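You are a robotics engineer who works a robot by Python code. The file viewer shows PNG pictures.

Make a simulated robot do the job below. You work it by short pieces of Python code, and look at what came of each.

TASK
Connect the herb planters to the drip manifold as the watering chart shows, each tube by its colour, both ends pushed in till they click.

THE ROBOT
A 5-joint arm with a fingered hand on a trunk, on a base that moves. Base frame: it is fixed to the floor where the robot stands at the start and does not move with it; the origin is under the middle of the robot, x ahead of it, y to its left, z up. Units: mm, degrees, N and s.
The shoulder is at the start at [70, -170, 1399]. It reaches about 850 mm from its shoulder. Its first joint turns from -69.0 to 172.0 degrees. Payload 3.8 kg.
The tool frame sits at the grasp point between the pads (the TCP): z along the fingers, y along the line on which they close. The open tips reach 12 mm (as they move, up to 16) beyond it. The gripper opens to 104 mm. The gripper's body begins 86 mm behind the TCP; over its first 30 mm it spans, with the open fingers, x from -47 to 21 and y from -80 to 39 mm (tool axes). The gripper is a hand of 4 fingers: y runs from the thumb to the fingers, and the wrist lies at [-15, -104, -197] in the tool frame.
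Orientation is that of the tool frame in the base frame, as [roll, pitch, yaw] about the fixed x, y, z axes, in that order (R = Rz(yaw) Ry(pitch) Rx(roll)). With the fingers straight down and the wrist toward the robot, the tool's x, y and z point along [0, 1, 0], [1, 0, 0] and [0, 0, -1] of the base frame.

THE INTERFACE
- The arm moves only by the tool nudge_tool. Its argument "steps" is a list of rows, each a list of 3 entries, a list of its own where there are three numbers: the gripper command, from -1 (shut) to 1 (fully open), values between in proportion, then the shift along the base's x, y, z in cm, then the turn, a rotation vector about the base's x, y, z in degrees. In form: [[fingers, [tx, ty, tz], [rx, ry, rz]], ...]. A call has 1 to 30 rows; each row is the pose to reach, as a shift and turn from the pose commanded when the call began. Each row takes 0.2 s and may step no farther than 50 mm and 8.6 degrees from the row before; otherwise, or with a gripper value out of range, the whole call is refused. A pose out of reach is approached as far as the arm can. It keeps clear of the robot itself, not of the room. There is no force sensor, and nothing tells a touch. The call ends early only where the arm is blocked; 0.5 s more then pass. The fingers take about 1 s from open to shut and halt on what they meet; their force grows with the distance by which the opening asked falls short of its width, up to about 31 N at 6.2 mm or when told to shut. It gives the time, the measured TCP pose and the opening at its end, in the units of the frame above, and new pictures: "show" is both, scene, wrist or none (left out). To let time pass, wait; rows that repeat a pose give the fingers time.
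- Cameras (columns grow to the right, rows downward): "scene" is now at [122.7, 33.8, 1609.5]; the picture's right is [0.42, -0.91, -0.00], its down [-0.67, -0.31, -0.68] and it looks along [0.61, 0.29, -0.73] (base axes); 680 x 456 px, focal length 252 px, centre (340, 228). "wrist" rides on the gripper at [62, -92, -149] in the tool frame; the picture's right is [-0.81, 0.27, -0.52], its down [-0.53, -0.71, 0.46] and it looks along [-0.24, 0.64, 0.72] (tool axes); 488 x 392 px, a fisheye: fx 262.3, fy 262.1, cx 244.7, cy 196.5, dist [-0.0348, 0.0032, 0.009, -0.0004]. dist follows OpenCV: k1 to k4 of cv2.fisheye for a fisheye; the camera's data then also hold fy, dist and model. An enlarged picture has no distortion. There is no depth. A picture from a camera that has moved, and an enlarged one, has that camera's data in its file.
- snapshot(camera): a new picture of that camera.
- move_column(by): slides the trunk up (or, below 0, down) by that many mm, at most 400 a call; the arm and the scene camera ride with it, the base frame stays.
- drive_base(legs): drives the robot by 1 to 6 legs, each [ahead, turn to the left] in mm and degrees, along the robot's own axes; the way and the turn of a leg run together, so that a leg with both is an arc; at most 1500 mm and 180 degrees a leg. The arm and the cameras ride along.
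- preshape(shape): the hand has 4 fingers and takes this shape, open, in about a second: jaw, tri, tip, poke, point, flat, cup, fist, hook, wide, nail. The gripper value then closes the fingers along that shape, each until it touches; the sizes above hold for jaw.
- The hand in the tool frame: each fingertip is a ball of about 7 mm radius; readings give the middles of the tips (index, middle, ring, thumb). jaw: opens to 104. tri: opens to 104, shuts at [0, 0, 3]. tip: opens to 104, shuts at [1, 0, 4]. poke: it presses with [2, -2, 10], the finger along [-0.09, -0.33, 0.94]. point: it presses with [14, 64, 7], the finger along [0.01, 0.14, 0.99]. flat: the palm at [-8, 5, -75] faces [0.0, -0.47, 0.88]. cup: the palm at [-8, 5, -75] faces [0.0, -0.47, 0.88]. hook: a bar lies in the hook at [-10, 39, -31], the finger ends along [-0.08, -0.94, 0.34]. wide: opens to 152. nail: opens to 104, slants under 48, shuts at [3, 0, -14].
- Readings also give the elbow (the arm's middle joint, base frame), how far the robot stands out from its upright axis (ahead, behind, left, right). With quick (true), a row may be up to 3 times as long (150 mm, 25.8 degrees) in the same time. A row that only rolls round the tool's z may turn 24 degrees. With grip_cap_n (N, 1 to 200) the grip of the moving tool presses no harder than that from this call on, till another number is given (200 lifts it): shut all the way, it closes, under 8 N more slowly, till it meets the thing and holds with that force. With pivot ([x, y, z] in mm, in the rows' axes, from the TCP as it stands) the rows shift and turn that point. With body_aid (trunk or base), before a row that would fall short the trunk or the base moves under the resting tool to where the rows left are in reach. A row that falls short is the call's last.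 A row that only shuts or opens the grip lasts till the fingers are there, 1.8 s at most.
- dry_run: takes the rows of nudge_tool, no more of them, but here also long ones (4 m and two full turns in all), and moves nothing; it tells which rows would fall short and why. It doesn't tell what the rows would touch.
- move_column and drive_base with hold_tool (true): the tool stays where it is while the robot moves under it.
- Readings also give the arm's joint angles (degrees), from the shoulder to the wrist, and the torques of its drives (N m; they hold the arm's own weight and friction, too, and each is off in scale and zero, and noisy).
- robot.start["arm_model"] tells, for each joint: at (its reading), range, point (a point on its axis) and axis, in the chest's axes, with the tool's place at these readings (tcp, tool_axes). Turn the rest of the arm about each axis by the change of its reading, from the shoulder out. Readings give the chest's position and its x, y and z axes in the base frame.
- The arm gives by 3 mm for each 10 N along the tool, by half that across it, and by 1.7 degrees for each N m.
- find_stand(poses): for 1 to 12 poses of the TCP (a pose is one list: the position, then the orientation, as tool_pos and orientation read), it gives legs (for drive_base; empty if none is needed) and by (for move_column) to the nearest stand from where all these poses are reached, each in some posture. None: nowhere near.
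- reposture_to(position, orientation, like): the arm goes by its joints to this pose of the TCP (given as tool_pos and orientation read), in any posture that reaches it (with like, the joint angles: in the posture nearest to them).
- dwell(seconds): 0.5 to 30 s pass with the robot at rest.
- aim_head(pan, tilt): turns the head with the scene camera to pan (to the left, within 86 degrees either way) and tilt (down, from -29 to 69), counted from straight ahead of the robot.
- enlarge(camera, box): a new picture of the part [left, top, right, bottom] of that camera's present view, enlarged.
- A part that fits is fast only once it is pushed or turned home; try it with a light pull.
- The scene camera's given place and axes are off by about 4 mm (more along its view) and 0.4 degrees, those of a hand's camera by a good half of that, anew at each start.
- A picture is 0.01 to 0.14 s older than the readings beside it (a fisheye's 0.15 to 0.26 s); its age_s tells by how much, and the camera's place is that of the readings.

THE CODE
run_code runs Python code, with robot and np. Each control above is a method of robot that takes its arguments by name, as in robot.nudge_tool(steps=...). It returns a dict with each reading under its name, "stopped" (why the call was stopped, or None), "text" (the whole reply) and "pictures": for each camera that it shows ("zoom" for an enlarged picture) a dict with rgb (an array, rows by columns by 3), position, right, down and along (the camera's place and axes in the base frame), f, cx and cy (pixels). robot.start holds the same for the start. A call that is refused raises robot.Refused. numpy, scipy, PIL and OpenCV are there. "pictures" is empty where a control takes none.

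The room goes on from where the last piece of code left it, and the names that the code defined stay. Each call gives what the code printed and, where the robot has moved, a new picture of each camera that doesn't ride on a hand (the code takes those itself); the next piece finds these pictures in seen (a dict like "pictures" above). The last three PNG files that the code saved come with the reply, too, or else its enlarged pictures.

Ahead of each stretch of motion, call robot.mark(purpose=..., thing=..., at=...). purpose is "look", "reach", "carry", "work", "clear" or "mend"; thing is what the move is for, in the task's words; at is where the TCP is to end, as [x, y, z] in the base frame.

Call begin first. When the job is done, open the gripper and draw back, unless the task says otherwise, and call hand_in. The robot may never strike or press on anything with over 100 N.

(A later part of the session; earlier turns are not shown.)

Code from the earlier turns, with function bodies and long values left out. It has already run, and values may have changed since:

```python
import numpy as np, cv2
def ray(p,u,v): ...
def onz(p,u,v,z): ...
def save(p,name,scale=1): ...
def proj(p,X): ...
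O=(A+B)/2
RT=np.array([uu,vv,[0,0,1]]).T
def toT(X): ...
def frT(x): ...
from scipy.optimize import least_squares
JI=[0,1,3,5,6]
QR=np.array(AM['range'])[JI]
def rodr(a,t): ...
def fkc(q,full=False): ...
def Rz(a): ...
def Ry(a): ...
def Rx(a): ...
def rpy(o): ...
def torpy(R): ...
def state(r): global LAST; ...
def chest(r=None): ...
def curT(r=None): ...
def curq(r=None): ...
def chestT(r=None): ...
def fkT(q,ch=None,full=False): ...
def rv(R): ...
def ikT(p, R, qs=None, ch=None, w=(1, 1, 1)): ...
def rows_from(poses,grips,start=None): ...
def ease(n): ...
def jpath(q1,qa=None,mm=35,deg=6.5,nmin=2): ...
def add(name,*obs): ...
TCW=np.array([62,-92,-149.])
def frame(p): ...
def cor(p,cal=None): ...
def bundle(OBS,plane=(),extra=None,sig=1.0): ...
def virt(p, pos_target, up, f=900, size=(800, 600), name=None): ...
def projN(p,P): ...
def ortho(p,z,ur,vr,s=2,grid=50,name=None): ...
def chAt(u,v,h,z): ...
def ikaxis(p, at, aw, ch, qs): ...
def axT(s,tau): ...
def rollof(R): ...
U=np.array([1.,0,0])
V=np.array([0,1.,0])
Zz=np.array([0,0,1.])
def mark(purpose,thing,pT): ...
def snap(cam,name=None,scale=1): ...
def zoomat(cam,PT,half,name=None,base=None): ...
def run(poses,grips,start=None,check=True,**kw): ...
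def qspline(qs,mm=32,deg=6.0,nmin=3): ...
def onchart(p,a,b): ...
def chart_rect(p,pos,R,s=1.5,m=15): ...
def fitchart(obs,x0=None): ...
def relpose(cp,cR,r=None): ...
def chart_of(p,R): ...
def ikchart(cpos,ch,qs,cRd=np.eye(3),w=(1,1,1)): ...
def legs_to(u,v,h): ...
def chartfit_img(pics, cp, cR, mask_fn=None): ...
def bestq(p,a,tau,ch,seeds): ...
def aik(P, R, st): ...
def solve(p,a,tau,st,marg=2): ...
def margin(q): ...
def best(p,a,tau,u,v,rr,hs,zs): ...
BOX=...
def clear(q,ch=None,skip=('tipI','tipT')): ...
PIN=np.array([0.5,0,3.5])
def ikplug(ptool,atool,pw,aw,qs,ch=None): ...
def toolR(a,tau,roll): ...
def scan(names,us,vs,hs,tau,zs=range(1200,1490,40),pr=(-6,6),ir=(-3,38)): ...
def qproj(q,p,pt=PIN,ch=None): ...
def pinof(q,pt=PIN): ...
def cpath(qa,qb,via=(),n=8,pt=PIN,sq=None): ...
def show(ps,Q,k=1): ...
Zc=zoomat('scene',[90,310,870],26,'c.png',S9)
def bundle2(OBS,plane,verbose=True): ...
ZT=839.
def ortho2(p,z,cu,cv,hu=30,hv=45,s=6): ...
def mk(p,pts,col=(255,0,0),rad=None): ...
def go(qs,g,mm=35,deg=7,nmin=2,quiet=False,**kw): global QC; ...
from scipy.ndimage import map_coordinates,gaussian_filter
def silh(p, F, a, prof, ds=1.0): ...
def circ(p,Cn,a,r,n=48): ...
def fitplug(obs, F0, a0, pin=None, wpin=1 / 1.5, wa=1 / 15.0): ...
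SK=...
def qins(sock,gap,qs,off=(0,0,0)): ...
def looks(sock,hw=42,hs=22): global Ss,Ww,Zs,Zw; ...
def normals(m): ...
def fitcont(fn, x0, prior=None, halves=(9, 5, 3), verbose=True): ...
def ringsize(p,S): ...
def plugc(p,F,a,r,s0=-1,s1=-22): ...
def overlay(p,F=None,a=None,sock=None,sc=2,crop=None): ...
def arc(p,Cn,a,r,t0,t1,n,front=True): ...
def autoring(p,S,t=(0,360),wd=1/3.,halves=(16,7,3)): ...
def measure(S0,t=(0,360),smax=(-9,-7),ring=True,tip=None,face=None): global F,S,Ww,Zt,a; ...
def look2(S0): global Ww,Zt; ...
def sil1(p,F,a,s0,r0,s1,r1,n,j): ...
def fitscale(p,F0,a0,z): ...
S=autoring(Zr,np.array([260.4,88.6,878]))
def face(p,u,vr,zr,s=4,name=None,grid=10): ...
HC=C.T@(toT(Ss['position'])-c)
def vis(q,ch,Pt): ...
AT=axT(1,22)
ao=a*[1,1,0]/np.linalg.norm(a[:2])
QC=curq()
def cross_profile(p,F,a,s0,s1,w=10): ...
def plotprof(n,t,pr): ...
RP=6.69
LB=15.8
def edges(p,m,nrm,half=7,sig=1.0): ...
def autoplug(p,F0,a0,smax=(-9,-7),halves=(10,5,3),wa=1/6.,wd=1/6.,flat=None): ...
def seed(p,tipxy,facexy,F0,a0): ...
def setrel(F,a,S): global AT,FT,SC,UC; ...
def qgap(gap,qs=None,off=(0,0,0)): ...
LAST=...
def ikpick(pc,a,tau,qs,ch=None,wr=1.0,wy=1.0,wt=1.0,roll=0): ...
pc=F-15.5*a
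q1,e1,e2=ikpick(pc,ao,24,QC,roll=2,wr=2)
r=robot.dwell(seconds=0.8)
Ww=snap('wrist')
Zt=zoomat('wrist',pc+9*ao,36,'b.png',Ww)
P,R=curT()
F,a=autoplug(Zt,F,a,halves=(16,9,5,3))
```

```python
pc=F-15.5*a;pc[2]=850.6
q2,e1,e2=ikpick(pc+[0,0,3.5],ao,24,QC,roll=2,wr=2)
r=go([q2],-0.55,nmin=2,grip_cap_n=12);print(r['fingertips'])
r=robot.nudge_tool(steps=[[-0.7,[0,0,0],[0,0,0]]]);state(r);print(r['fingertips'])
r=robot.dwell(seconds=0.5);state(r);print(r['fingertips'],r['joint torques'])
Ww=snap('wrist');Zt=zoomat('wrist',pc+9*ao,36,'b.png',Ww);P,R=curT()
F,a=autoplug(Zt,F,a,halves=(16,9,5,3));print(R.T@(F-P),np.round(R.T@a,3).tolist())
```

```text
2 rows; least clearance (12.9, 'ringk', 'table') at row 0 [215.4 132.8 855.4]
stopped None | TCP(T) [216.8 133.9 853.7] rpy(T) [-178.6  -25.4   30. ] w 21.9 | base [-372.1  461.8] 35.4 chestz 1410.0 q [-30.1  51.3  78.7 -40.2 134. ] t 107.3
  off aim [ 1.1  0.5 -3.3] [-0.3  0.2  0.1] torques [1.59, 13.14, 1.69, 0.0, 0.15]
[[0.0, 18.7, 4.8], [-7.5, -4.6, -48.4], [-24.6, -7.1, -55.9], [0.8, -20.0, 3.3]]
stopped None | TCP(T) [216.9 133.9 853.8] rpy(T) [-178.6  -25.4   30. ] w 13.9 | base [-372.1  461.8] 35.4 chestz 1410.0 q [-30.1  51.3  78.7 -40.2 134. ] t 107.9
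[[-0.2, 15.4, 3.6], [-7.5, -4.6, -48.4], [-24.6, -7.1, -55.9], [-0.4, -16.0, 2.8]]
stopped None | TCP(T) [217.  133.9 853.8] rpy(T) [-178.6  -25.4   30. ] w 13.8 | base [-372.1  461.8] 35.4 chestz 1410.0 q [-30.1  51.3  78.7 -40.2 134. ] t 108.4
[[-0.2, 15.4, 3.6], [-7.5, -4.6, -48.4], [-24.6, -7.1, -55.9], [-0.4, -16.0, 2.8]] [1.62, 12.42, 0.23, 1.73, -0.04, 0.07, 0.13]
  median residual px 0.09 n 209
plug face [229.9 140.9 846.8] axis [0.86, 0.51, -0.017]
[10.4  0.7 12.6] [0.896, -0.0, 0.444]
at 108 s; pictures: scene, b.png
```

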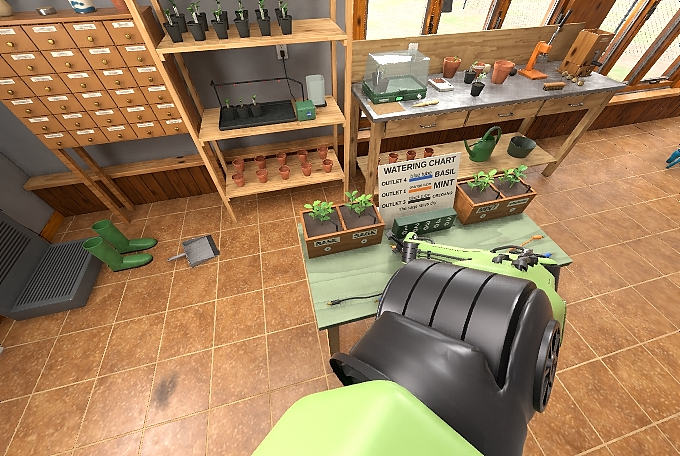

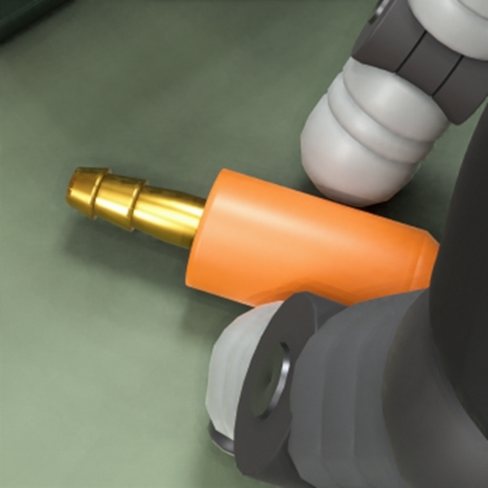

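```python
def shift(d,g,n=2,**kw):
    # small move from the commanded pose, along the arm's own manifold
    global QC
    QC=curq();P,R=fkT(QC);q,e=ikplug(PIN,AT,P+R@PIN+np.array(d,float),R@AT,QC)
    return go([q],g,nmin=n,quiet=True,**kw)
AT=R.T@a
r=shift(-2*ao+[0,0,-2.2],-0.7)
Ww=snap('wrist');Zt=zoomat('wrist',pc+9*ao,36,None,Ww);P,R=curT()
F,a=autoplug(Zt,F,a,halves=(16,9,5,3));print(R.T@(F-P),np.round(R.T@a,3).tolist(),r['fingertips'])
r=robot.nudge_tool(steps=[[-1,[0,0,0],[0,0,0]]],grip_cap_n=12);state(r);print(r['fingertips'])
r=robot.dwell(seconds=0.6);state(r);print(r['fingertips'],r['joint torques'])
Ww=snap('wrist');Zt=zoomat('wrist',pc+9*ao,36,'b.png',Ww);P,R=curT()
F,a=autoplug(Zt,F,a,halves=(16,9,5,3));print(R.T@(F-P),np.round(R.T@a,3).tolist());save(overlay(Zt,F,a,crop=(0,80,488,420)),'a.png')
```

```text
stopped None | TCP(T) [215.8 132.7 852.6] rpy(T) [-178.5  -25.4   29.9] w 13.8 | base [-372.1  461.8] 35.4 chestz 1410.1 q [-30.1  51.2  78.4 -39.9 134. ] t 109.1
  off aim [ 0.8 -0.5 -0.2] [-0.2 -0.1 -0.1] torques [0.79, 12.66, 1.37, 0.12, 0.01]
  median residual px 0.07 n 209
plug face [229.8 140.5 847.2] axis [0.859, 0.511, -0.017]
[12.1  0.5 11.7] [0.896, -0.003, 0.444] [[-0.2, 15.4, 3.6], [-7.5, -4.6, -48.4], [-24.6, -7.1, -55.9], [-0.4, -16.0, 2.8]]
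stopped None | TCP(T) [214.2 132.7 852.5] rpy(T) [-178.3  -25.3   29.8] w 7.5 | base [-372.1  461.8] 35.4 chestz 1410.1 q [-30.2  51.2  78.5 -39.9 134. ] t 110.2
[[1.8, 10.0, 4.0], [-8.2, -4.2, -53.7], [-24.7, -7.4, -60.9], [-0.6, -12.1, 3.4]]
stopped None | TCP(T) [214.2 132.6 852.4] rpy(T) [-178.3  -25.3   29.8] w 7.4 | base [-372.1  461.8] 35.4 chestz 1410.1 q [-30.3  51.2  78.5 -39.9 134.1] t 110.8
[[1.8, 10.0, 4.0], [-7.6, -3.2, -57.8], [-25.3, -4.9, -65.1], [-0.6, -12.1, 3.4]] [0.87, 12.25, 0.45, 1.57, 0.0, -0.06, 0.01]
  median residual px 0.47 n 209
plug face [228.9 141.9 846.3] axis [0.871, 0.419, -0.256]
[13.1 -0.4 13. ] [0.762, 0.089, 0.641]
at 111 s; pictures: scene, b.png, a.png
```

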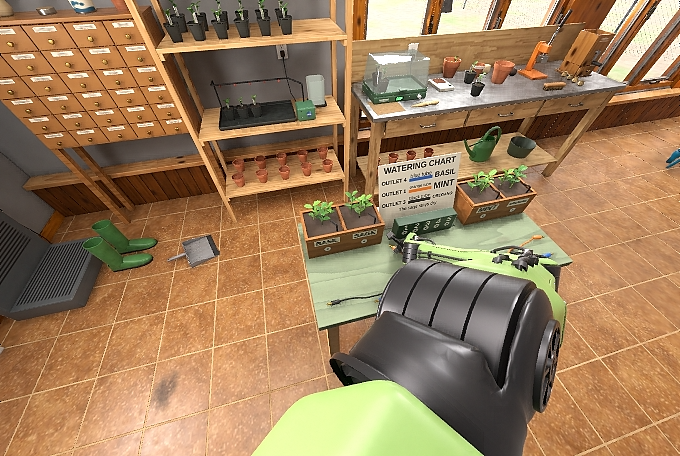

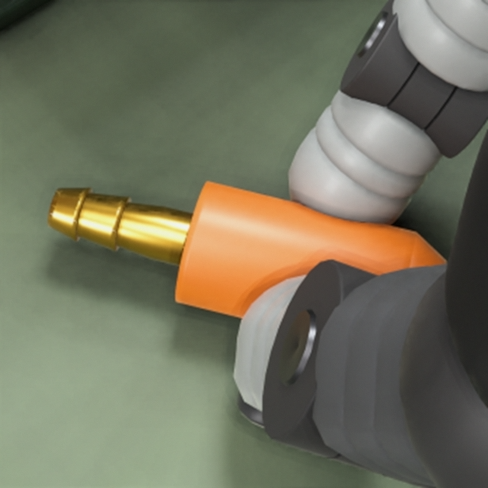

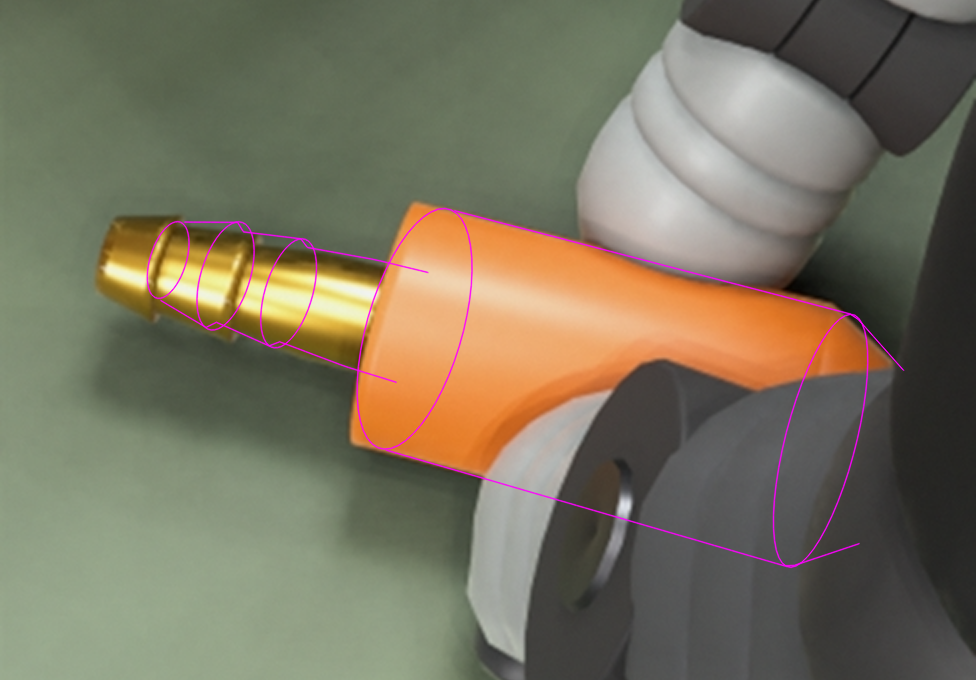

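```python
def gradimg(p,sig=1.5):
    k='_gr%g'%sig
    if k not in p:
        im=np.stack([gaussian_filter(p['rgb'][...,j]/255.,sig) for j in range(3)],-1);gy,gx=np.gradient(im,axis=(0,1));p[k]=(gx,gy)
    return p[k]
def coarse(p,ms,rng=40,rot=12):
    gx,gy=gradimg(p,2.0);m=np.vstack(ms);n=np.vstack([normals(x) for x in ms]);c0=m.mean(0);H,W_=gx.shape[:2];best_=(-1,)
    dx,dy=np.meshgrid(np.arange(-rng,rng+1,2),np.arange(-rng,rng+1,2));dx=dx.ravel();dy=dy.ravel()
    for th in np.arange(-rot,rot+.1,1.5):
        R2=Rz(th)[:2,:2];mm=(m-c0)@R2.T+c0;nn=n@R2.T
        X_=np.clip(np.round(mm[None,:,0]+dx[:,None]).astype(int),0,W_-1);Y_=np.clip(np.round(mm[None,:,1]+dy[:,None]).astype(int),0,H-1)
        g=np.linalg.norm(gx[Y_,X_]*nn[None,:,0,None]+gy[Y_,X_]*nn[None,:,1,None],axis=-1);sc=np.sqrt(np.minimum(g,0.06)).mean(1);i=np.argmax(sc)
        if sc[i]>best_[0]: best_=(sc[i],R2,c0,np.array([dx[i],dy[i]]))
    _,R2,c0,d=best_;return lambda x:(np.array(x)-c0)@R2.T+c0+d
def findplug(p,F0,a0,smax=(-9,-7),barb=True,**kw):
    o=toT(cor(p)['position']);ms=[arc(p,F0,a0,RP,-85,85,30,True)]
    for k in (0,1):
        ms+=[sil1(p,F0,a0,-0.5,RP,smax[k],RP,16,k),sil1(p,F0,a0,7.4,2.72,0.5,3.05,10,k)]
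        if barb: ms+=[sil1(p,F0,a0,15.4,2.3,12.4,3.0,6,k),sil1(p,F0,a0,11.4,2.65,8.4,3.03,6,k)]
    if barb: ms.append(arc(p,F0+LB*a0,a0,2.2,-65,65,10,not((o-F0-LB*a0)@a0>0)))
    T=coarse(p,ms);c=cor(p)
    F1,a1=seed(p,T(proj(c,frT(F0+LB*a0))),T(proj(c,frT(F0))),F0,a0)
    return autoplug(p,F1,a1,smax,halves=(6,4,3),**kw)
def findring(p,S0,t=(0,360)):
    tt=np.radians(np.linspace(*t,60));m=projN(cor(p),(S0+11*(np.cos(tt)[:,None]*V+np.sin(tt)[:,None]*Zz))@RT.T+O)
    T=coarse(p,[m],30,0);o,d=ray(cor(p),*T(proj(cor(p),frT(S0))));o=toT(o);S1=o+RT.T@d*np.linalg.norm(S0-o)
    return autoring(p,S1,t,halves=(6,4,3))
def inhand(F,a):
    P,R=curT();ft=R.T@(F-P);at=R.T@a;pin=(np.array(LAST['fingertips'][0])+LAST['fingertips'][3])/2;d=ft-pin
    print('in tool',ft,np.round(at,3).tolist(),'axis off pinch',d-(d@at)*at,'pinch behind face',round(d@at,1));return ft,at
F,a=findplug(Zt,P+R@np.array([12.1,0.5,11.7]),R@AT);FT,AT=inhand(F,a)
SK['o1']=np.array([260.2,88.5,878.2])
QC=curq()
def qins(sock,gap,qs,off=(0,0,0)):
    q,e=ikplug(FT+LB*AT,AT,sock+np.array([-gap,0,0])+np.array(off,float),U,qs)
    if e>0.3: print('IK miss',e)
    return q
qi=qins(SK['o1'],10,QC);ql,_=ikplug(PIN,AT,pinof(QC)+[-1,-2,16],fkT(QC)[1]@AT,QC)
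mark('carry','orange tube, left end, to outlet 1',fkT(qins(SK['o1'],-LB,qi))[0])
r=go([ql,qi],-1,mm=12,deg=5)
r=robot.dwell(seconds=0.6);state(r);print(r['fingertips'])
def measure(S0,t=(0,360),smax=(-9,-7),ring=True,hw=38):
    global Ww,Zt,F,a,S
    P,R=curT();F0=P+R@FT;a0=R@AT
    Ww=snap('wrist');Zt=zoomat('wrist',(F0-6*a0+np.array(S0))/2,hw,None,Ww)
    F,a=findplug(Zt,F0,a0,smax)
    S=findring(Zt,np.array(S0),t) if ring else np.array(S0)
    inhand(F,a);print('tip to socket',S-(F+LB*a))
    save(overlay(Zt,F,a,S,crop=(0,80,488,420)),'a.png')
measure(SK['o1'])
```

```text
median residual px 0.1 n 209
plug face [230.  143.2 846.8] axis [0.82, 0.572, -0.012]
in tool [14.8 -0.9 13.2] [0.895, -0.075, 0.439] axis off pinch [-0.9  1.4  2.1] pinch behind face 16.9
13 rows; least clearance (22.8, 'ringk', 'table') at row 0 [214.1 132.5 864.9]
stopped None | TCP(T) [216.1  88.8 883.2] rpy(T) [173.6 -26.5  -1.5] w 7.4 | base [-372.1  461.8] 35.4 chestz 1410.1 q [-19.3  48.2  78.2 -74.1 148. ] t 113.7
  off aim [ 0.8 -0.8 -0.3] [-0.1 -0.1 -0. ] torques [2.75, 13.33, 2.0, -0.2, 0.05]
stopped None | TCP(T) [216.   88.7 883.2] rpy(T) [173.7 -26.5  -1.4] w 7.4 | base [-372.1  461.8] 35.4 chestz 1410.0 q [-19.3  48.2  78.2 -74.1 148. ] t 114.3
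[[2.0, 9.1, 3.9], [-8.2, -2.4, -57.6], [-25.2, -4.5, -65.6], [1.1, -12.1, 3.3]]
  median residual px 0.06 n 209
plug face [234.9  87.2 878.7] axis [0.999, -0.014, 0.053]
  median residual px 0.19 n 93
ring [260.1  87.2 879.6]
in tool [14.9 -0.3 12.5] [0.917, -0.054, 0.395] axis off pinch [-1.   2.   2.7] pinch behind face 15.7
tip to socket [9.5 0.2 0. ]
at 114 s; pictures: scene, a.png
```

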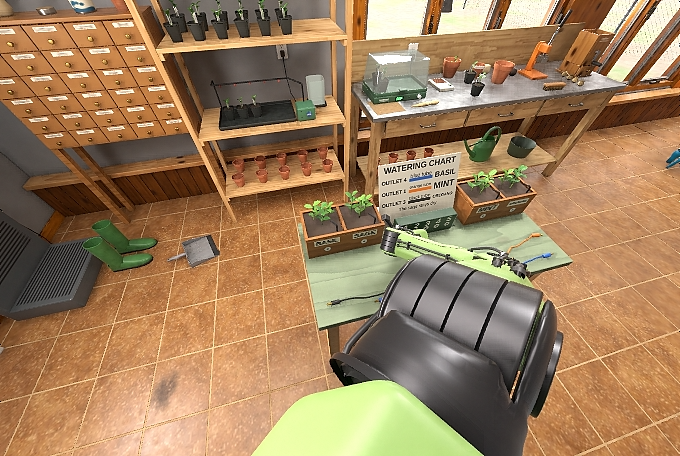

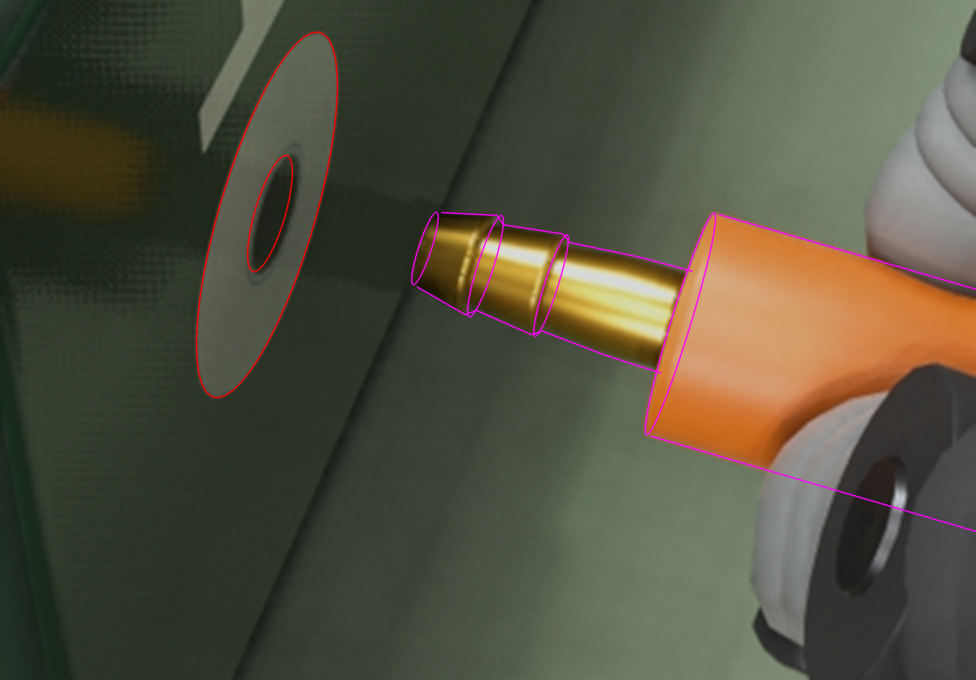

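```python
def ringfix(S,k=1.4):
    o=toT(cor(Zt)['position']);return S+k*(S-o)/np.linalg.norm(S-o)
QC=curq();setrel(F,a,ringfix(S))
mark('work','orange tube, left end, into outlet 1',fkT(qgap(-LB))[0])
r=go([qgap(4),qgap(0.5)],-1,mm=3,deg=2)
r=robot.dwell(seconds=0.5);state(r);print(r['fingertips'],r['joint torques'])
measure(S,t=(0,360))
```

```text
in tool [14.9 -0.3 12.5] [0.917, -0.054, 0.395] tip to socket [ 9.8 -0.6 -1.1]
6 rows; least clearance (28.7, 'cam', 'plantsL') at row 5 [226.2  88.2 884.4]
stopped None | TCP(T) [224.2  87.9 882.7] rpy(T) [172.1 -23.6  -0.2] w 7.9 | base [-372.1  461.8] 35.4 chestz 1410.0 q [-16.1  47.6  75.6 -75.1 142.7] t 115.8
  off aim [-2.  -0.3 -1.7] [ 0.1 -0.2 -0.1] torques [3.85, 13.59, 2.25, -0.07, 0.02]
stopped None | TCP(T) [224.8  88.2 882.8] rpy(T) [172.1 -23.6  -0.2] w 7.9 | base [-372.1  461.8] 35.4 chestz 1410.0 q [-16.   47.7  75.6 -75.2 142.7] t 116.3
[[2.4, 9.9, 3.8], [-8.2, -2.4, -57.6], [-25.2, -4.5, -65.6], [2.0, -11.5, 2.4]] [2.77, 14.57, 0.5, 2.52, -0.08, -0.22, 0.11]
  median residual px 0.06 n 209
plug face [243.8  86.5 878.5] axis [0.999, -0.026, 0.028]
  median residual px 0.2 n 93
ring [260.4  87.6 879. ]
in tool [15.7  0.  11.6] [0.927, -0.029, 0.374] axis off pinch [-1.   1.3  2.6] pinch behind face 15.7
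tip to socket [ 0.8  1.4 -0. ]
at 116 s; pictures: scene, a.png
```

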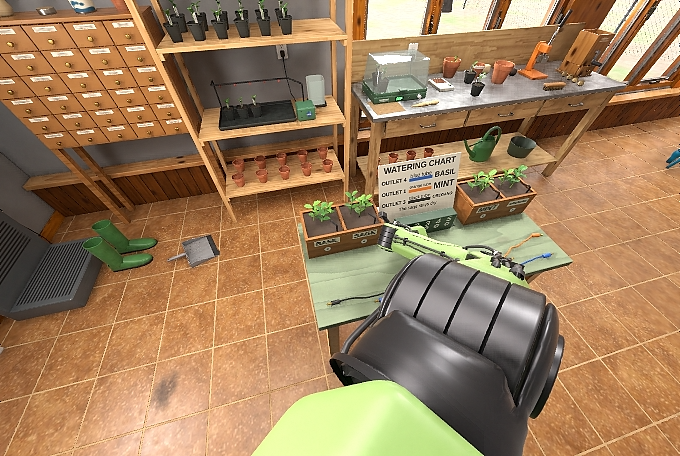

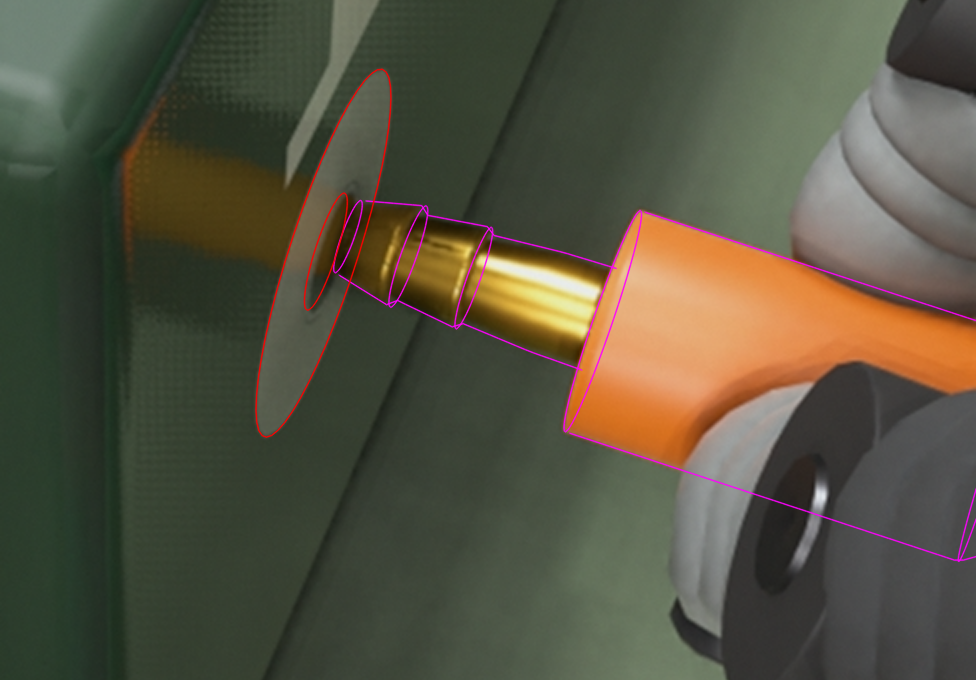

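```python
QC=curq();setrel(F,a,ringfix(S))
r=go([qgap(0.6),qgap(-4)],-1,mm=1.6,deg=2)
r=robot.dwell(seconds=0.5);state(r);print(r['fingertips'],r['joint torques'])
def findin(p,F0,a0,depth,smax=(-9,-7)):
    # plug with the front part of its barb hidden in the socket
    ms=[arc(p,F0,a0,RP,-85,85,30,True)]+[sil1(p,F0,a0,-0.5,RP,smax[k],RP,16,k) for k in (0,1)]
    T=coarse(p,ms,30,9);c=cor(p)
    F1,a1=seed(p,T(proj(c,frT(F0+LB*a0))),T(proj(c,frT(F0))),F0,a0)
    e1=np.cross(a1,Zz);e1/=np.linalg.norm(e1);e2=np.cross(a1,e1);o=toT(c['position']);dv=(F1-o)/np.linalg.norm(F1-o)
    def un(x):
        a=a1+np.radians(x[3])*e1+np.radians(x[4])*e2;return x[:3],a/np.linalg.norm(a)
    def fn(x):
        F,a=un(x);out=[(p,sil1(p,F,a,-0.8,RP,smax[k],RP,50,k)) for k in (0,1)]+[(p,arc(p,F,a,RP,-80,80,50,True))]
        return out
    x=fitcont(fn,np.r_[F1,0,0],prior=lambda x:np.r_[x[3]/4,x[4]/4,((x[:3]-F1)@dv)/4],halves=(6,4,3));F,a=un(x);print('plug face',F,'axis',np.round(a,3).tolist());return F,a
def measure2(S0,t=(-150,60),hw=36):
    global Ww,Zt,F,a,S
    P,R=curT();F0=P+R@FT;a0=R@AT
    Ww=snap('wrist');Zt=zoomat('wrist',(F0-6*a0+np.array(S0))/2,hw,None,Ww)
    F,a=findin(Zt,F0,a0,0);S=findring(Zt,np.array(S0),(0,360))
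    inhand(F,a);print('face to socket',S-F,'tip to socket',S-(F+LB*a))
    save(overlay(Zt,F,a,S,crop=(0,80,488,420)),'a.png');save(Zt,'b.png')
measure2(S)
```

```text
in tool [15.7  0.  11.6] [0.927, -0.029, 0.374] tip to socket [ 1.1  0.6 -1.1]
11 rows; least clearance (23.7, 'cam', 'plantsL') at row 10 [230.4  88.7 884.3]
stopped None | TCP(T) [227.4  86.  883. ] rpy(T) [171.3 -21.7   1.5] w 7.9 | base [-372.2  461.7] 35.4 chestz 1409.3 q [-14.8  47.6  74.  -74.7 139.3] t 119.0
  off aim [-3.1 -2.7 -1.3] [-0.2  0.4 -0.1] torques [5.94, 15.28, 3.68, 0.88, 0.26]
stopped None | TCP(T) [227.1  86.5 883.1] rpy(T) [171.3 -21.7   1.5] w 8.0 | base [-372.2  461.8] 35.4 chestz 1409.2 q [-14.8  47.5  74.1 -74.8 139.3] t 119.5
[[2.4, 9.9, 3.8], [-8.2, -2.4, -57.6], [-25.2, -4.5, -65.6], [1.0, -10.4, 2.0]] [6.16, 15.56, 0.08, 3.53, -0.01, 0.98, 0.29]
  median residual px 0.02 n 153
plug face [243.1  87.8 877.5] axis [0.997, 0.075, 0.022]
  median residual px 0.24 n 93
ring [259.3  89.4 878.7]
in tool [12.8 -2.6 10.8] [0.936, -0.1, 0.338] axis off pinch [-1.3 -1.   3.4] pinch behind face 13.3
face to socket [16.2  1.6  1.2] tip to socket [0.4 0.4 0.8]
at 120 s; pictures: scene, a.png, b.png
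```

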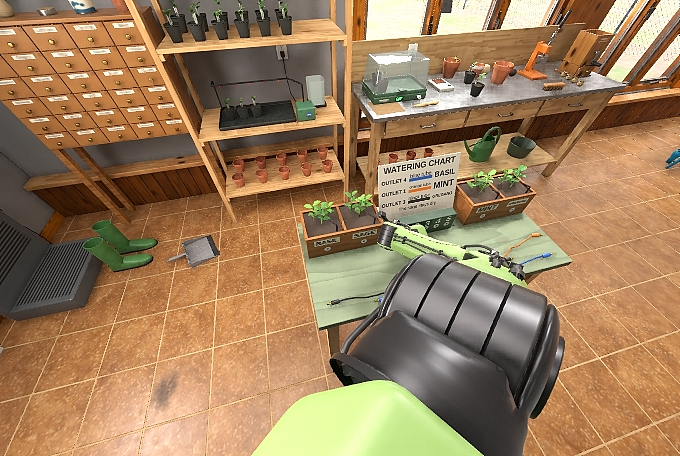

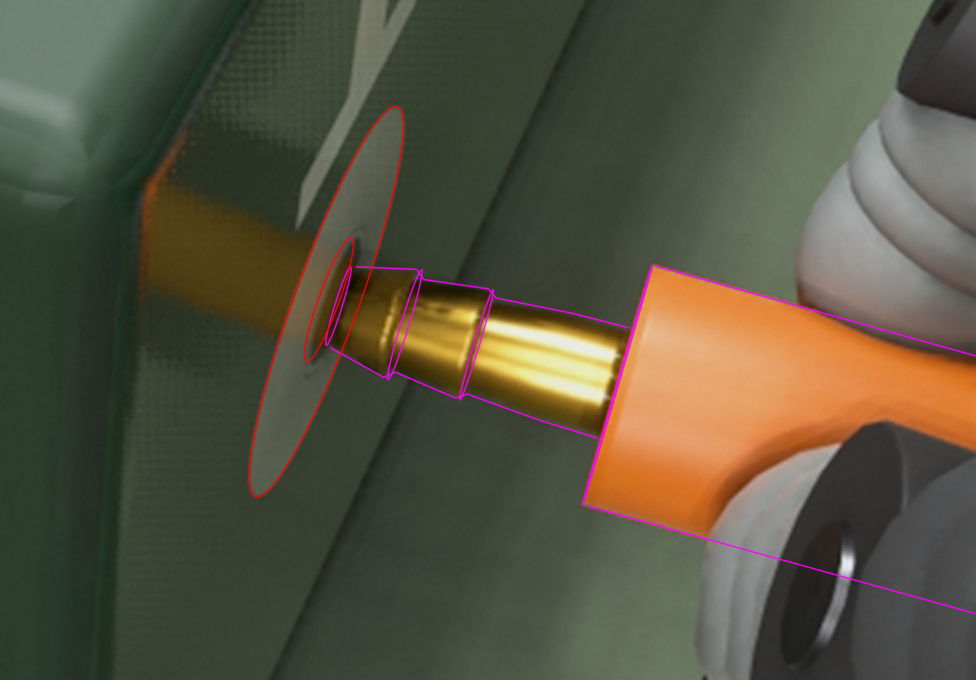

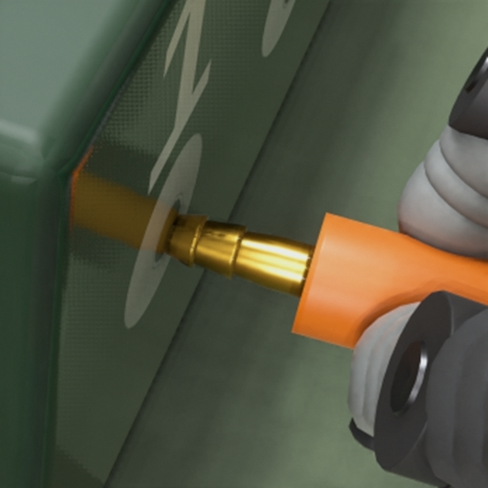

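```python
q,e=ikplug(FT+LB*AT,AT,fkT(QC)[0]+fkT(QC)[1]@(FT+LB*AT)+[-10,0.3,1.5],fkT(QC)[1]@AT,QC)
r=go([q],-1,mm=4,deg=2)
r=robot.dwell(seconds=0.6);state(r);print(r['fingertips'],r['joint torques'])
measure(S);save(Zt,'b.png')
```

```text
4 rows; least clearance (27.3, 'cam', 'plantsL') at row 0 [227.   87.7 884.7]
stopped None | TCP(T) [220.8  88.5 885.1] rpy(T) [170.9 -22.1   1.8] w 7.9 | base [-372.1  461.8] 35.4 chestz 1409.8 q [-16.9  48.   76.8 -75.9 141. ] t 120.8
  off aim [ 1.8  0.5 -0.8] [-0.1  0.   0. ] torques [3.58, 13.76, 2.06, -0.09, 0.04]
stopped None | TCP(T) [220.7  88.2 885.7] rpy(T) [170.9 -22.1   1.8] w 0.0 | base [-372.1  461.8] 35.4 chestz 1409.7 q [-16.9  48.   76.6 -75.7 141. ] t 121.4
[[0.7, 6.3, 4.3], [-8.7, -3.9, -48.4], [-24.7, -7.7, -54.8], [-0.1, -7.4, 3.5]] [3.24, 13.37, 0.07, 2.0, -0.03, -0.19, 0.04]
  median residual px 0.62 n 209
plug face [241.2  82.6 880.3] axis [0.984, 0.132, -0.123]
  median residual px 0.25 n 93
ring [258.7  88.7 878.5]
in tool [16.8  4.1 13.5] [0.868, -0.176, 0.464] axis off pinch [0.9 7.8 1.3] pinch behind face 18.0
tip to socket [2.  4.  0.2]
at 121 s; pictures: scene, a.png, b.png
```

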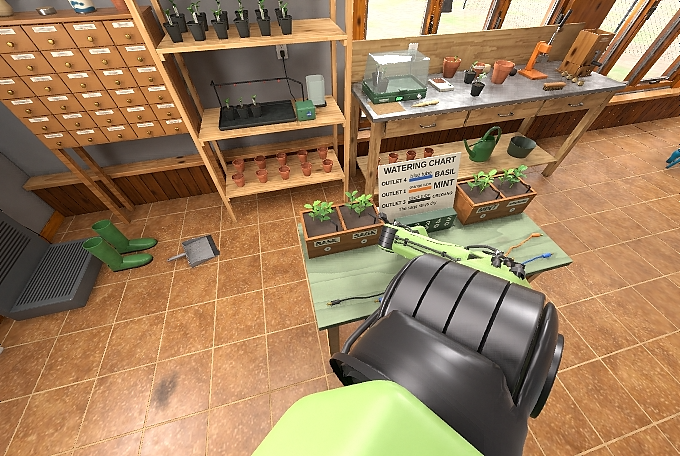

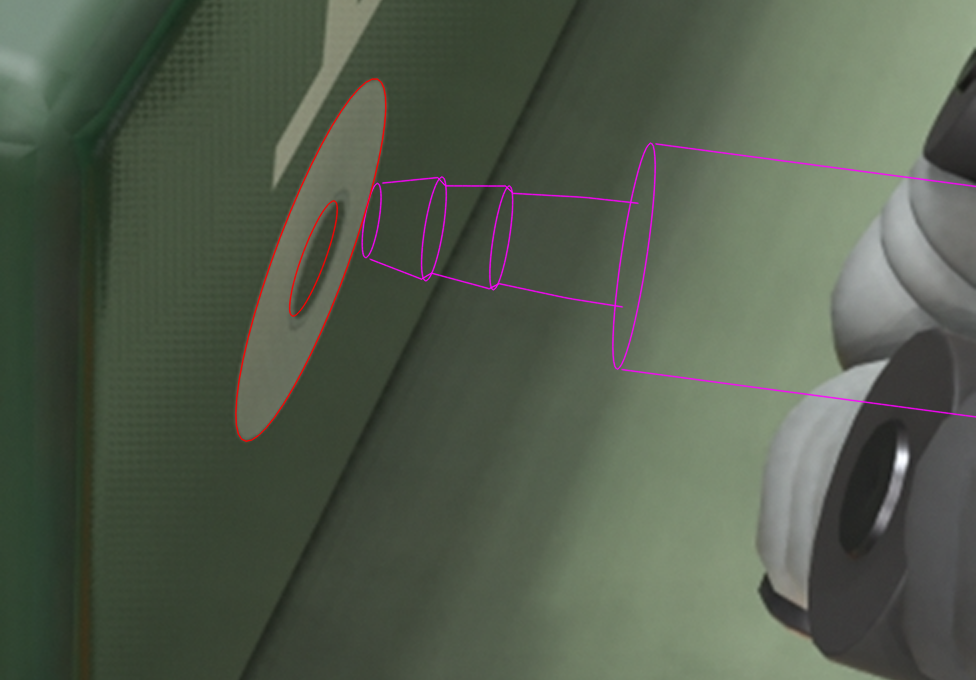

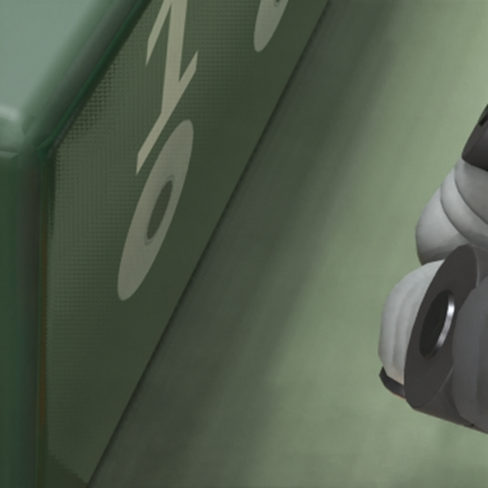

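```python
save(Ww,'w.png',2);Ss=snap('scene');Zs=zoomat('scene',[150,-100,850],80,'b.png',Ss)
ortho(Ww,ZT+5,(0,330),(-470,470),1.2,name='c.png');
# geometry of the curled fingers from the earlier head picture
Pz=np.array([95.3,290.5,894.2]);Rz_=rpy([-179.2,-21.5,105.3])
for n,(px,py),x in (('mid DIP',(431,102),-3),('idx DIP',(338,88),7),('idx PIP',(346,30),11),('thumb IP',(447,212),9),('mid PIP',(392,52),-3),('ring DIP',(478,48),-19)):
    o,d=ray(cor(Zc),px,py);o=Rz_.T@(toT(o)-Pz);d=Rz_.T@RT.T@d;print(n,o+d*(x-o[0])/d[0],d.round(2).tolist())
```

```text
mid DIP [ -3.    2.3 -33.9] [-0.65, 0.37, 0.67]
idx DIP [ 7.  32.6 -9.9] [-0.62, 0.4, 0.68]
idx PIP [ 11.   39.  -36.2] [-0.63, 0.42, 0.66]
thumb IP [  9.  -32.1 -19.3] [-0.64, 0.33, 0.69]
mid PIP [ -3.   26.4 -33.7] [-0.64, 0.4, 0.66]
ring DIP [-19.    6.5 -53.2] [-0.67, 0.38, 0.64]
at 121 s; pictures: w.png, b.png, c.png
```

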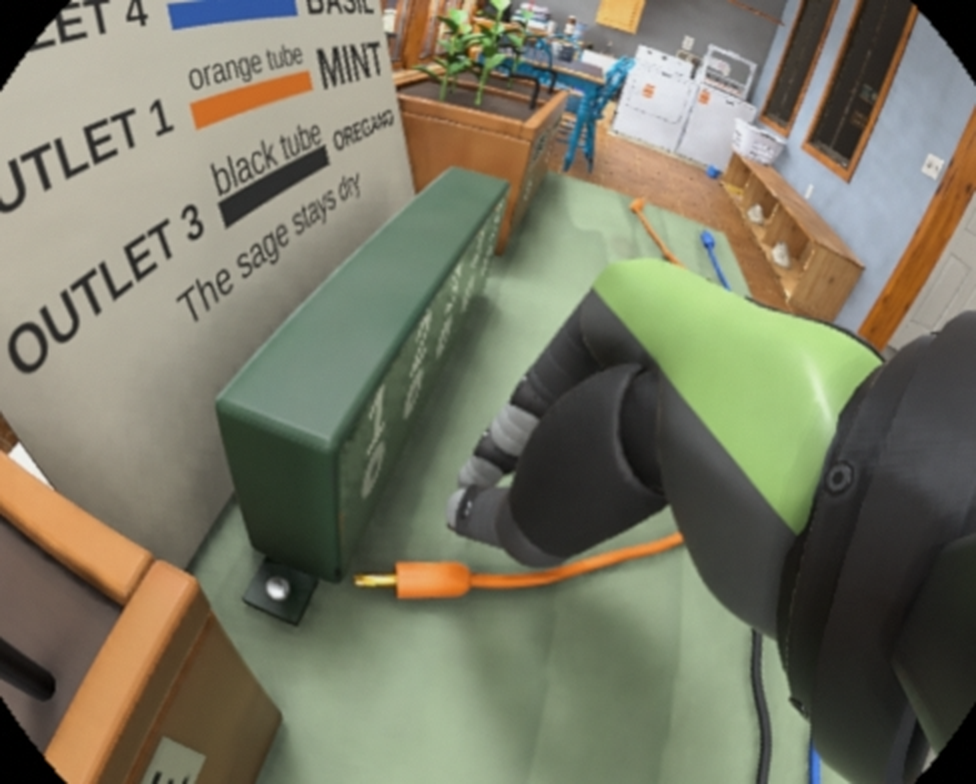

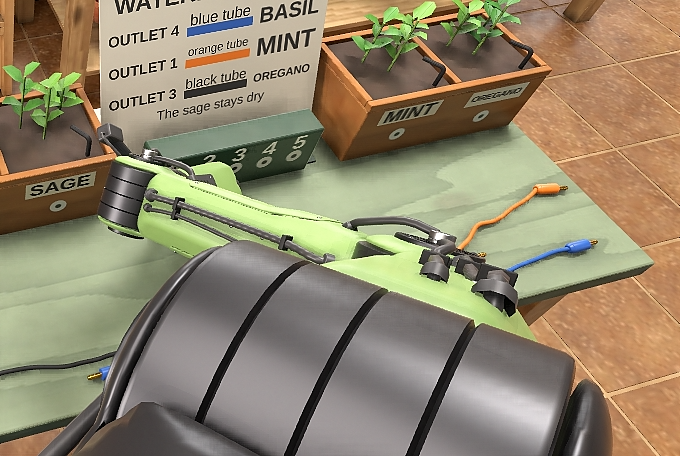

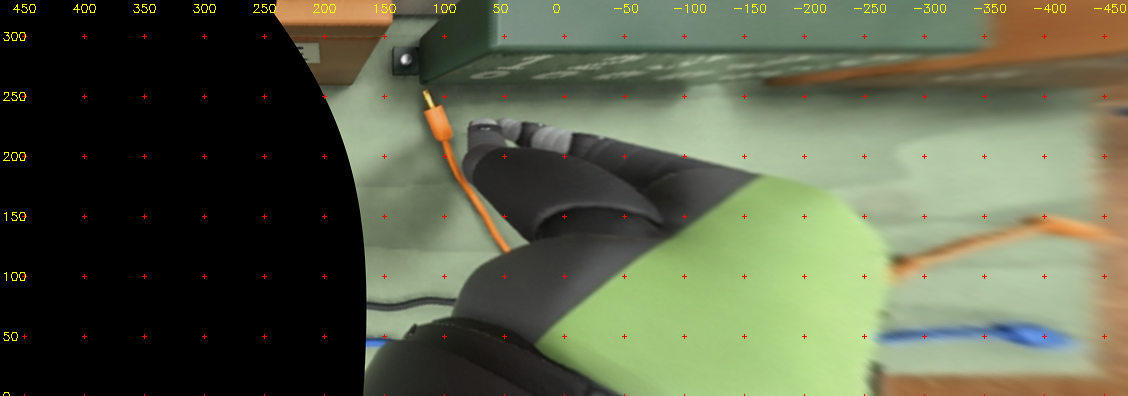

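```python
HS=[([2,14,-14],7,'tipI'),([2,-14,-14],7,'tipT'),([3,30,-20],9,'idx'),([8,38,-48],11,'idx2'),([2,-32,-20],10,'th'),([0,-36,-55],17,'th2'),([-9,26,-34],9,'midk'),([-9,2,-34],8,'mid'),([-26,25,-45],9,'ringk'),([-26,4,-48],8,'ring'),([-12,5,-85],33,'palm'),([-13,-40,-110],35,'palm2'),([-15,-75,-155],42,'wr1'),([-15,-104,-197],50,'wrist'),([66,-97,-157],24,'cam'),([30,-85,-150],12,'camarm')]
BOX['man']=([260,-120,841],[304,121,921])
PIN=np.array([2.,0,-14])
AT=axT(1,24);FT=PIN+16*AT
HCp=lambda pan:np.array([62,6,207.])+Rz(pan)@np.array([76,-12,0.])
def vis2(q,ch,Pt):
    d=ch[1].T@(Pt-ch[0]);pan=np.degrees(np.arctan2(d[1],d[0]-62))
    global HC
    HC=HCp(pan);cam=ch[0]+ch[1]@HC;P,R=fkT(q,ch);w=P+R@TCW
    ang=np.degrees(np.arccos((Pt-cam)@(Pt-w)/np.linalg.norm(Pt-cam)/np.linalg.norm(Pt-w)))
    return vis(q,ch,Pt),round(ang)
print(HCp(-50),HCp(25.1))
out=[]
for u_ in (-372,-300,-230):
 for v_ in (-100,50,200,350,462,600):
  for h in range(-50,61,10):
   for z in (1300,1400,1480):
    st=(u_,v_,h,z);sol=solve(SK['o1']-[32+4,0,0]-toolR(U,24,20)@PIN,U,24,st)
    for ro,q in sol:
        if -25<ro<45:
            ch=chAt(*st);v1,ang=vis2(q,ch,SK['o1']-[4,0,0])
            if v1[0]>2: out.append((v1[0],ang,st,round(ro),q.round(0),v1[1]))
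out.sort(key=lambda x:-min(x[0],8)*x[1])
for o in out[:25]: print(o)
```

```text
[101.7 -59.9 207. ] [135.9  27.4 207. ]
(8.0, 36, (-230, 462, -40, 1300), 40, array([ 29., -13.,  75., -89.,  70.]), 'th')
(8.3, 36, (-230, 600, -50, 1300), 32, array([ 52., -12.,  34., -67.,  62.]), 'th')
(9.9, 35, (-230, 462, -50, 1400), 42, array([ 38., -18.,  35., -61.,  65.]), 'th')
(8.5, 33, (-300, 350, -30, 1400), 44, array([ 28., -14.,  54., -68.,  81.]), 'th')
(9.9, 32, (-230, 600, -40, 1300), 27, array([ 40.,  -3.,  58., -75.,  64.]), 'th2')
(11.1, 31, (-230, 462, -40, 1400), 38, array([ 28., -11.,  56., -68.,  69.]), 'th')
(8.6, 31, (-230, 462, -30, 1300), 33, array([ 22.,  -4.,  88., -90.,  75.]), 'th2')
(11.4, 30, (-230, 350, -30, 1400), 43, array([ 14., -12.,  77., -76.,  77.]), 'th')
(8.0, 30, (-230, 350, -20, 1300), 38, array([ 12.,  -5., 103., -96.,  85.]), 'th2')
(7.5, 31, (-300, 462, -30, 1400), 35, array([ 36.,  -6.,  44., -61.,  77.]), 'th2')
(6.6, 35, (-300, 462, -30, 1300), 36, array([ 35.,  -6.,  67., -83.,  77.]), 'th')
(9.7, 27, (-230, 462, -30, 1400), 32, array([ 21.,  -3.,  70., -71.,  74.]), 'th2')
(10.2, 27, (-230, 600, -40, 1400), 26, array([ 46.,  -3.,  25., -48.,  64.]), 'th2')
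(12.8, 26, (-230, 350, -30, 1480), 41, array([ 18., -11.,  56., -58.,  77.]), 'th2')
(9.6, 26, (-230, 350, -20, 1400), 37, array([  9.,  -5.,  86., -77.,  85.]), 'th2')
(7.9, 26, (-300, 350, -20, 1480), 38, array([ 27.,  -5.,  43., -51.,  86.]), 'th2')
(6.7, 30, (-300, 350, -20, 1400), 39, array([ 22.,  -6.,  68., -72.,  86.]), 'th2')
(5.1, 39, (-300, 462, -40, 1300), 41, array([ 42., -15.,  50., -78.,  74.]), 'th')
(9.3, 24, (-230, 200, 0, 1400), 43, array([ -3.,  -4., 100., -78., 105.]), 'th2')
(10.9, 24, (-230, 462, -30, 1480), 32, array([ 25.,  -3.,  46., -51.,  75.]), 'th2')
(5.6, 34, (-300, 350, -20, 1300), 40, array([ 23.,  -7.,  86., -91.,  87.]), 'th2')
(11.1, 23, (-230, 350, -20, 1480), 37, array([ 11.,  -4.,  67., -60.,  85.]), 'th2')
(8.2, 23, (-230, 600, -30, 1400), 21, array([ 32.,   6.,  51., -57.,  70.]), 'th2')
(6.6, 27, (-230, 200, 0, 1300), 44, array([ -0.,  -4., 117., -98., 105.]), 'th2')
(11.3, 22, (-230, 200, 0, 1480), 43, array([ -2.,  -3.,  82., -62., 105.]), 'th2')
at 121 s; pictures: none, as the robot has not moved
```

```python
K=1.008;RP=6.69*K;LB=15.8*K
PROF_P=[(0,RP),(-24.1,RP),(-27.8,4.4)];PROF_B=[(LB,2.22),(12.15,3.1),(12.14,2.58),(8.06,3.1),(8.05,2.68),(3.5,3.02),(0,3.1)]
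ZP=846.5
tipw=toT(onz(cor(Ww),178,290,ZP));rear=toT(onz(cor(Ww),234,289,ZP));a0=(tipw-rear)/np.linalg.norm(tipw-rear)
Zt=zoomat('wrist',(tipw+rear)/2,36,None,Ww)
F,a=findplug(Zt,tipw-LB*a0,a0,smax=(-22,-22));save(overlay(Zt,F,a,crop=(0,100,488,400)),'b.png')
ao=a*[1,1,0]/np.linalg.norm(a[:2]);pc=F-16*ao;pc[2]=849.5;print(pc)
mark('mend','orange tube, left end',pc)
r=robot.preshape(shape='nail');state(r);QC=curq()
qk,e1,e2=ikpick(pc,ao,24,QC);print(qk,e2,clear(qk))
qp,e1,e2=ikpick(pc+[0,0,9],ao,24,qk);print(qp,e2)
qm,_,_=ikpick(pc+[-3,-4,30],Rz(-8)@ao,24,qk)
r=go([qm],lambda n:np.linspace(0.3,-0.52,n),mm=12,deg=5,nmin=5,grip_cap_n=5)
r=go([qp],-0.52,mm=10,deg=5)
r=robot.dwell(seconds=0.5);state(r);print(r['fingertips'])
Ww=snap('wrist');Zt=zoomat('wrist',pc+6*ao,40,'a.png',Ww);F,a=findplug(Zt,F,a,smax=(-6,-6));inhand(F,a)
```

```text
median residual px 0.09 n 209
plug face [239.5 111.6 846.4] axis [0.925, 0.379, -0.02]
[224.7 105.5 849.5]
stopped None | TCP(T) [220.7  88.3 885.7] rpy(T) [170.9 -22.1   1.8] w 95.1 | base [-372.1  461.8] 35.4 chestz 1409.7 q [-16.9  48.   76.6 -75.7 141. ] t 122.3
[-22.2  47.5  69.1 -42.9 131.7] [-0.1  0.   0.1] (3.9, 'th', 'table')
[-23.8  48.8  71.6 -44.3 133.4] [-0.6  0.   0.4]
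5 rows; least clearance (23.5, 'idx', 'man') at row 4 [226.  102.1 866. ]
stopped None | TCP(T) [225.7 101.4 866.2] rpy(T) [177.4 -25.6  15.6] w 27.4 | base [-372.1  461.8] 35.4 chestz 1409.7 q [-25.2  50.4  77.4 -54.9 140.8] t 124.3
  off aim [-0.2 -0.7  0.2] [-0.1 -0.   0.1] torques [2.43, 13.88, 1.97, -0.15, 0.12]
3 rows; least clearance (12.6, 'th', 'table') at row 2 [228.4 106.8 844.9]
stopped None | TCP(T) [228.9 106.4 845. ] rpy(T) [179.4 -24.5  22.4] w 24.8 | base [-372.1  461.8] 35.4 chestz 1409.8 q [-23.9  48.8  71.6 -44.3 133.6] t 125.2
  off aim [ 0.5 -0.4  0.1] [ 0.1 -0.1 -0.1] torques [2.06, 13.51, 2.18, 0.1, 0.12]
stopped None | TCP(T) [228.8 106.3 845.3] rpy(T) [179.4 -24.5  22.4] w 24.8 | base [-372.1  461.8] 35.4 chestz 1409.7 q [-23.9  48.9  71.7 -44.4 133.6] t 125.7
[[2.5, 19.8, -13.9], [-9.3, -3.6, -46.5], [-25.6, -6.6, -55.5], [1.5, -19.4, -15.2]]
  median residual px 0.04 n 209
plug face [240.9 111.6 847.5] axis [0.926, 0.376, -0.019]
in tool [12.9 -0.3  3.5] [0.902, 0.001, 0.432] axis off pinch [-5.  -0.5 10.4] pinch behind face 17.6
at 126 s; pictures: scene, b.png, a.png
```

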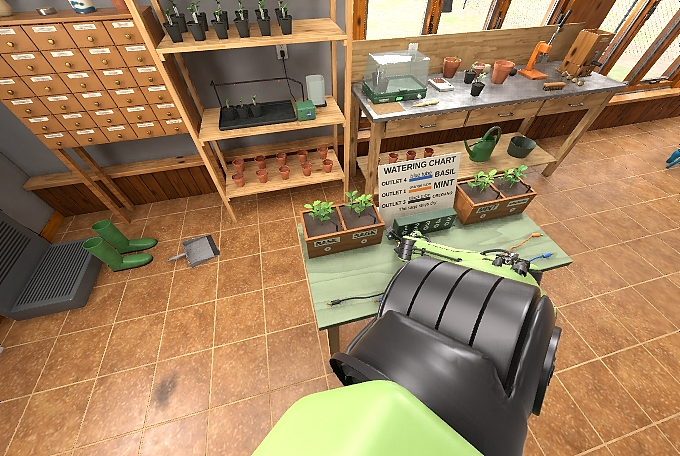

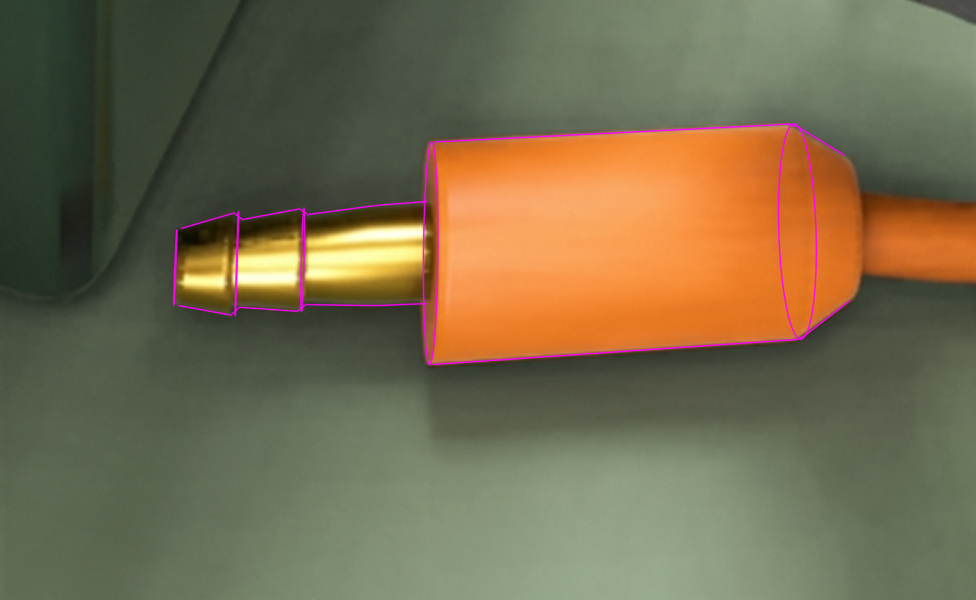

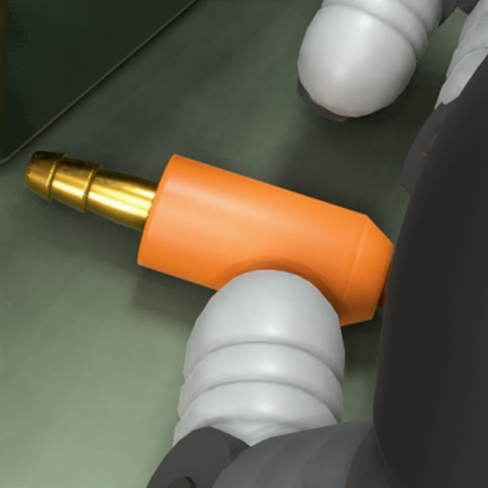

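```python
AT=curT()[1].T@a;t0_=np.array(LAST['joint torques'])[JI]
r=shift(np.array([0,0,-10.5])+1.0*ao,-0.52,n=4)
r=robot.dwell(seconds=0.5);state(r);print(r['fingertips'],np.array(r['joint torques'])[JI]-t0_)
Ww=snap('wrist');Zt=zoomat('wrist',pc+6*ao,40,'a.png',Ww);F,a=findplug(Zt,F,a,smax=(-6,-6));inhand(F,a)
```

```text
stopped None | TCP(T) [229.3 105.5 834.1] rpy(T) [-180.   -24.4   22.2] w 24.8 | base [-372.1  461.8] 35.4 chestz 1409.8 q [-21.9  47.3  68.5 -42.3 131.8] t 126.9
  off aim [-0.4 -1.7 -1.2] [-0.1  0.   0. ] torques [2.15, 12.64, 1.1, -0.06, -0.01]
stopped None | TCP(T) [229.  105.3 833.7] rpy(T) [180.  -24.3  22.1] w 25.3 | base [-372.1  461.8] 35.4 chestz 1409.8 q [-21.8  47.3  68.5 -42.3 131.7] t 127.4
[[2.5, 19.8, -13.9], [-9.3, -3.6, -46.5], [-25.6, -6.6, -55.5], [2.9, -19.9, -15.2]] [-0.5 -1.9 -0.5 -0.  -0.1]
  median residual px 0.04 n 209
plug face [241.1 109.9 845.5] axis [0.925, 0.379, -0.016]
in tool [16.6  0.3 -5.5] [0.905, -0.002, 0.426] axis off pinch [-1.   0.4  2.1] pinch behind face 16.5
at 127 s; pictures: scene, a.png
```

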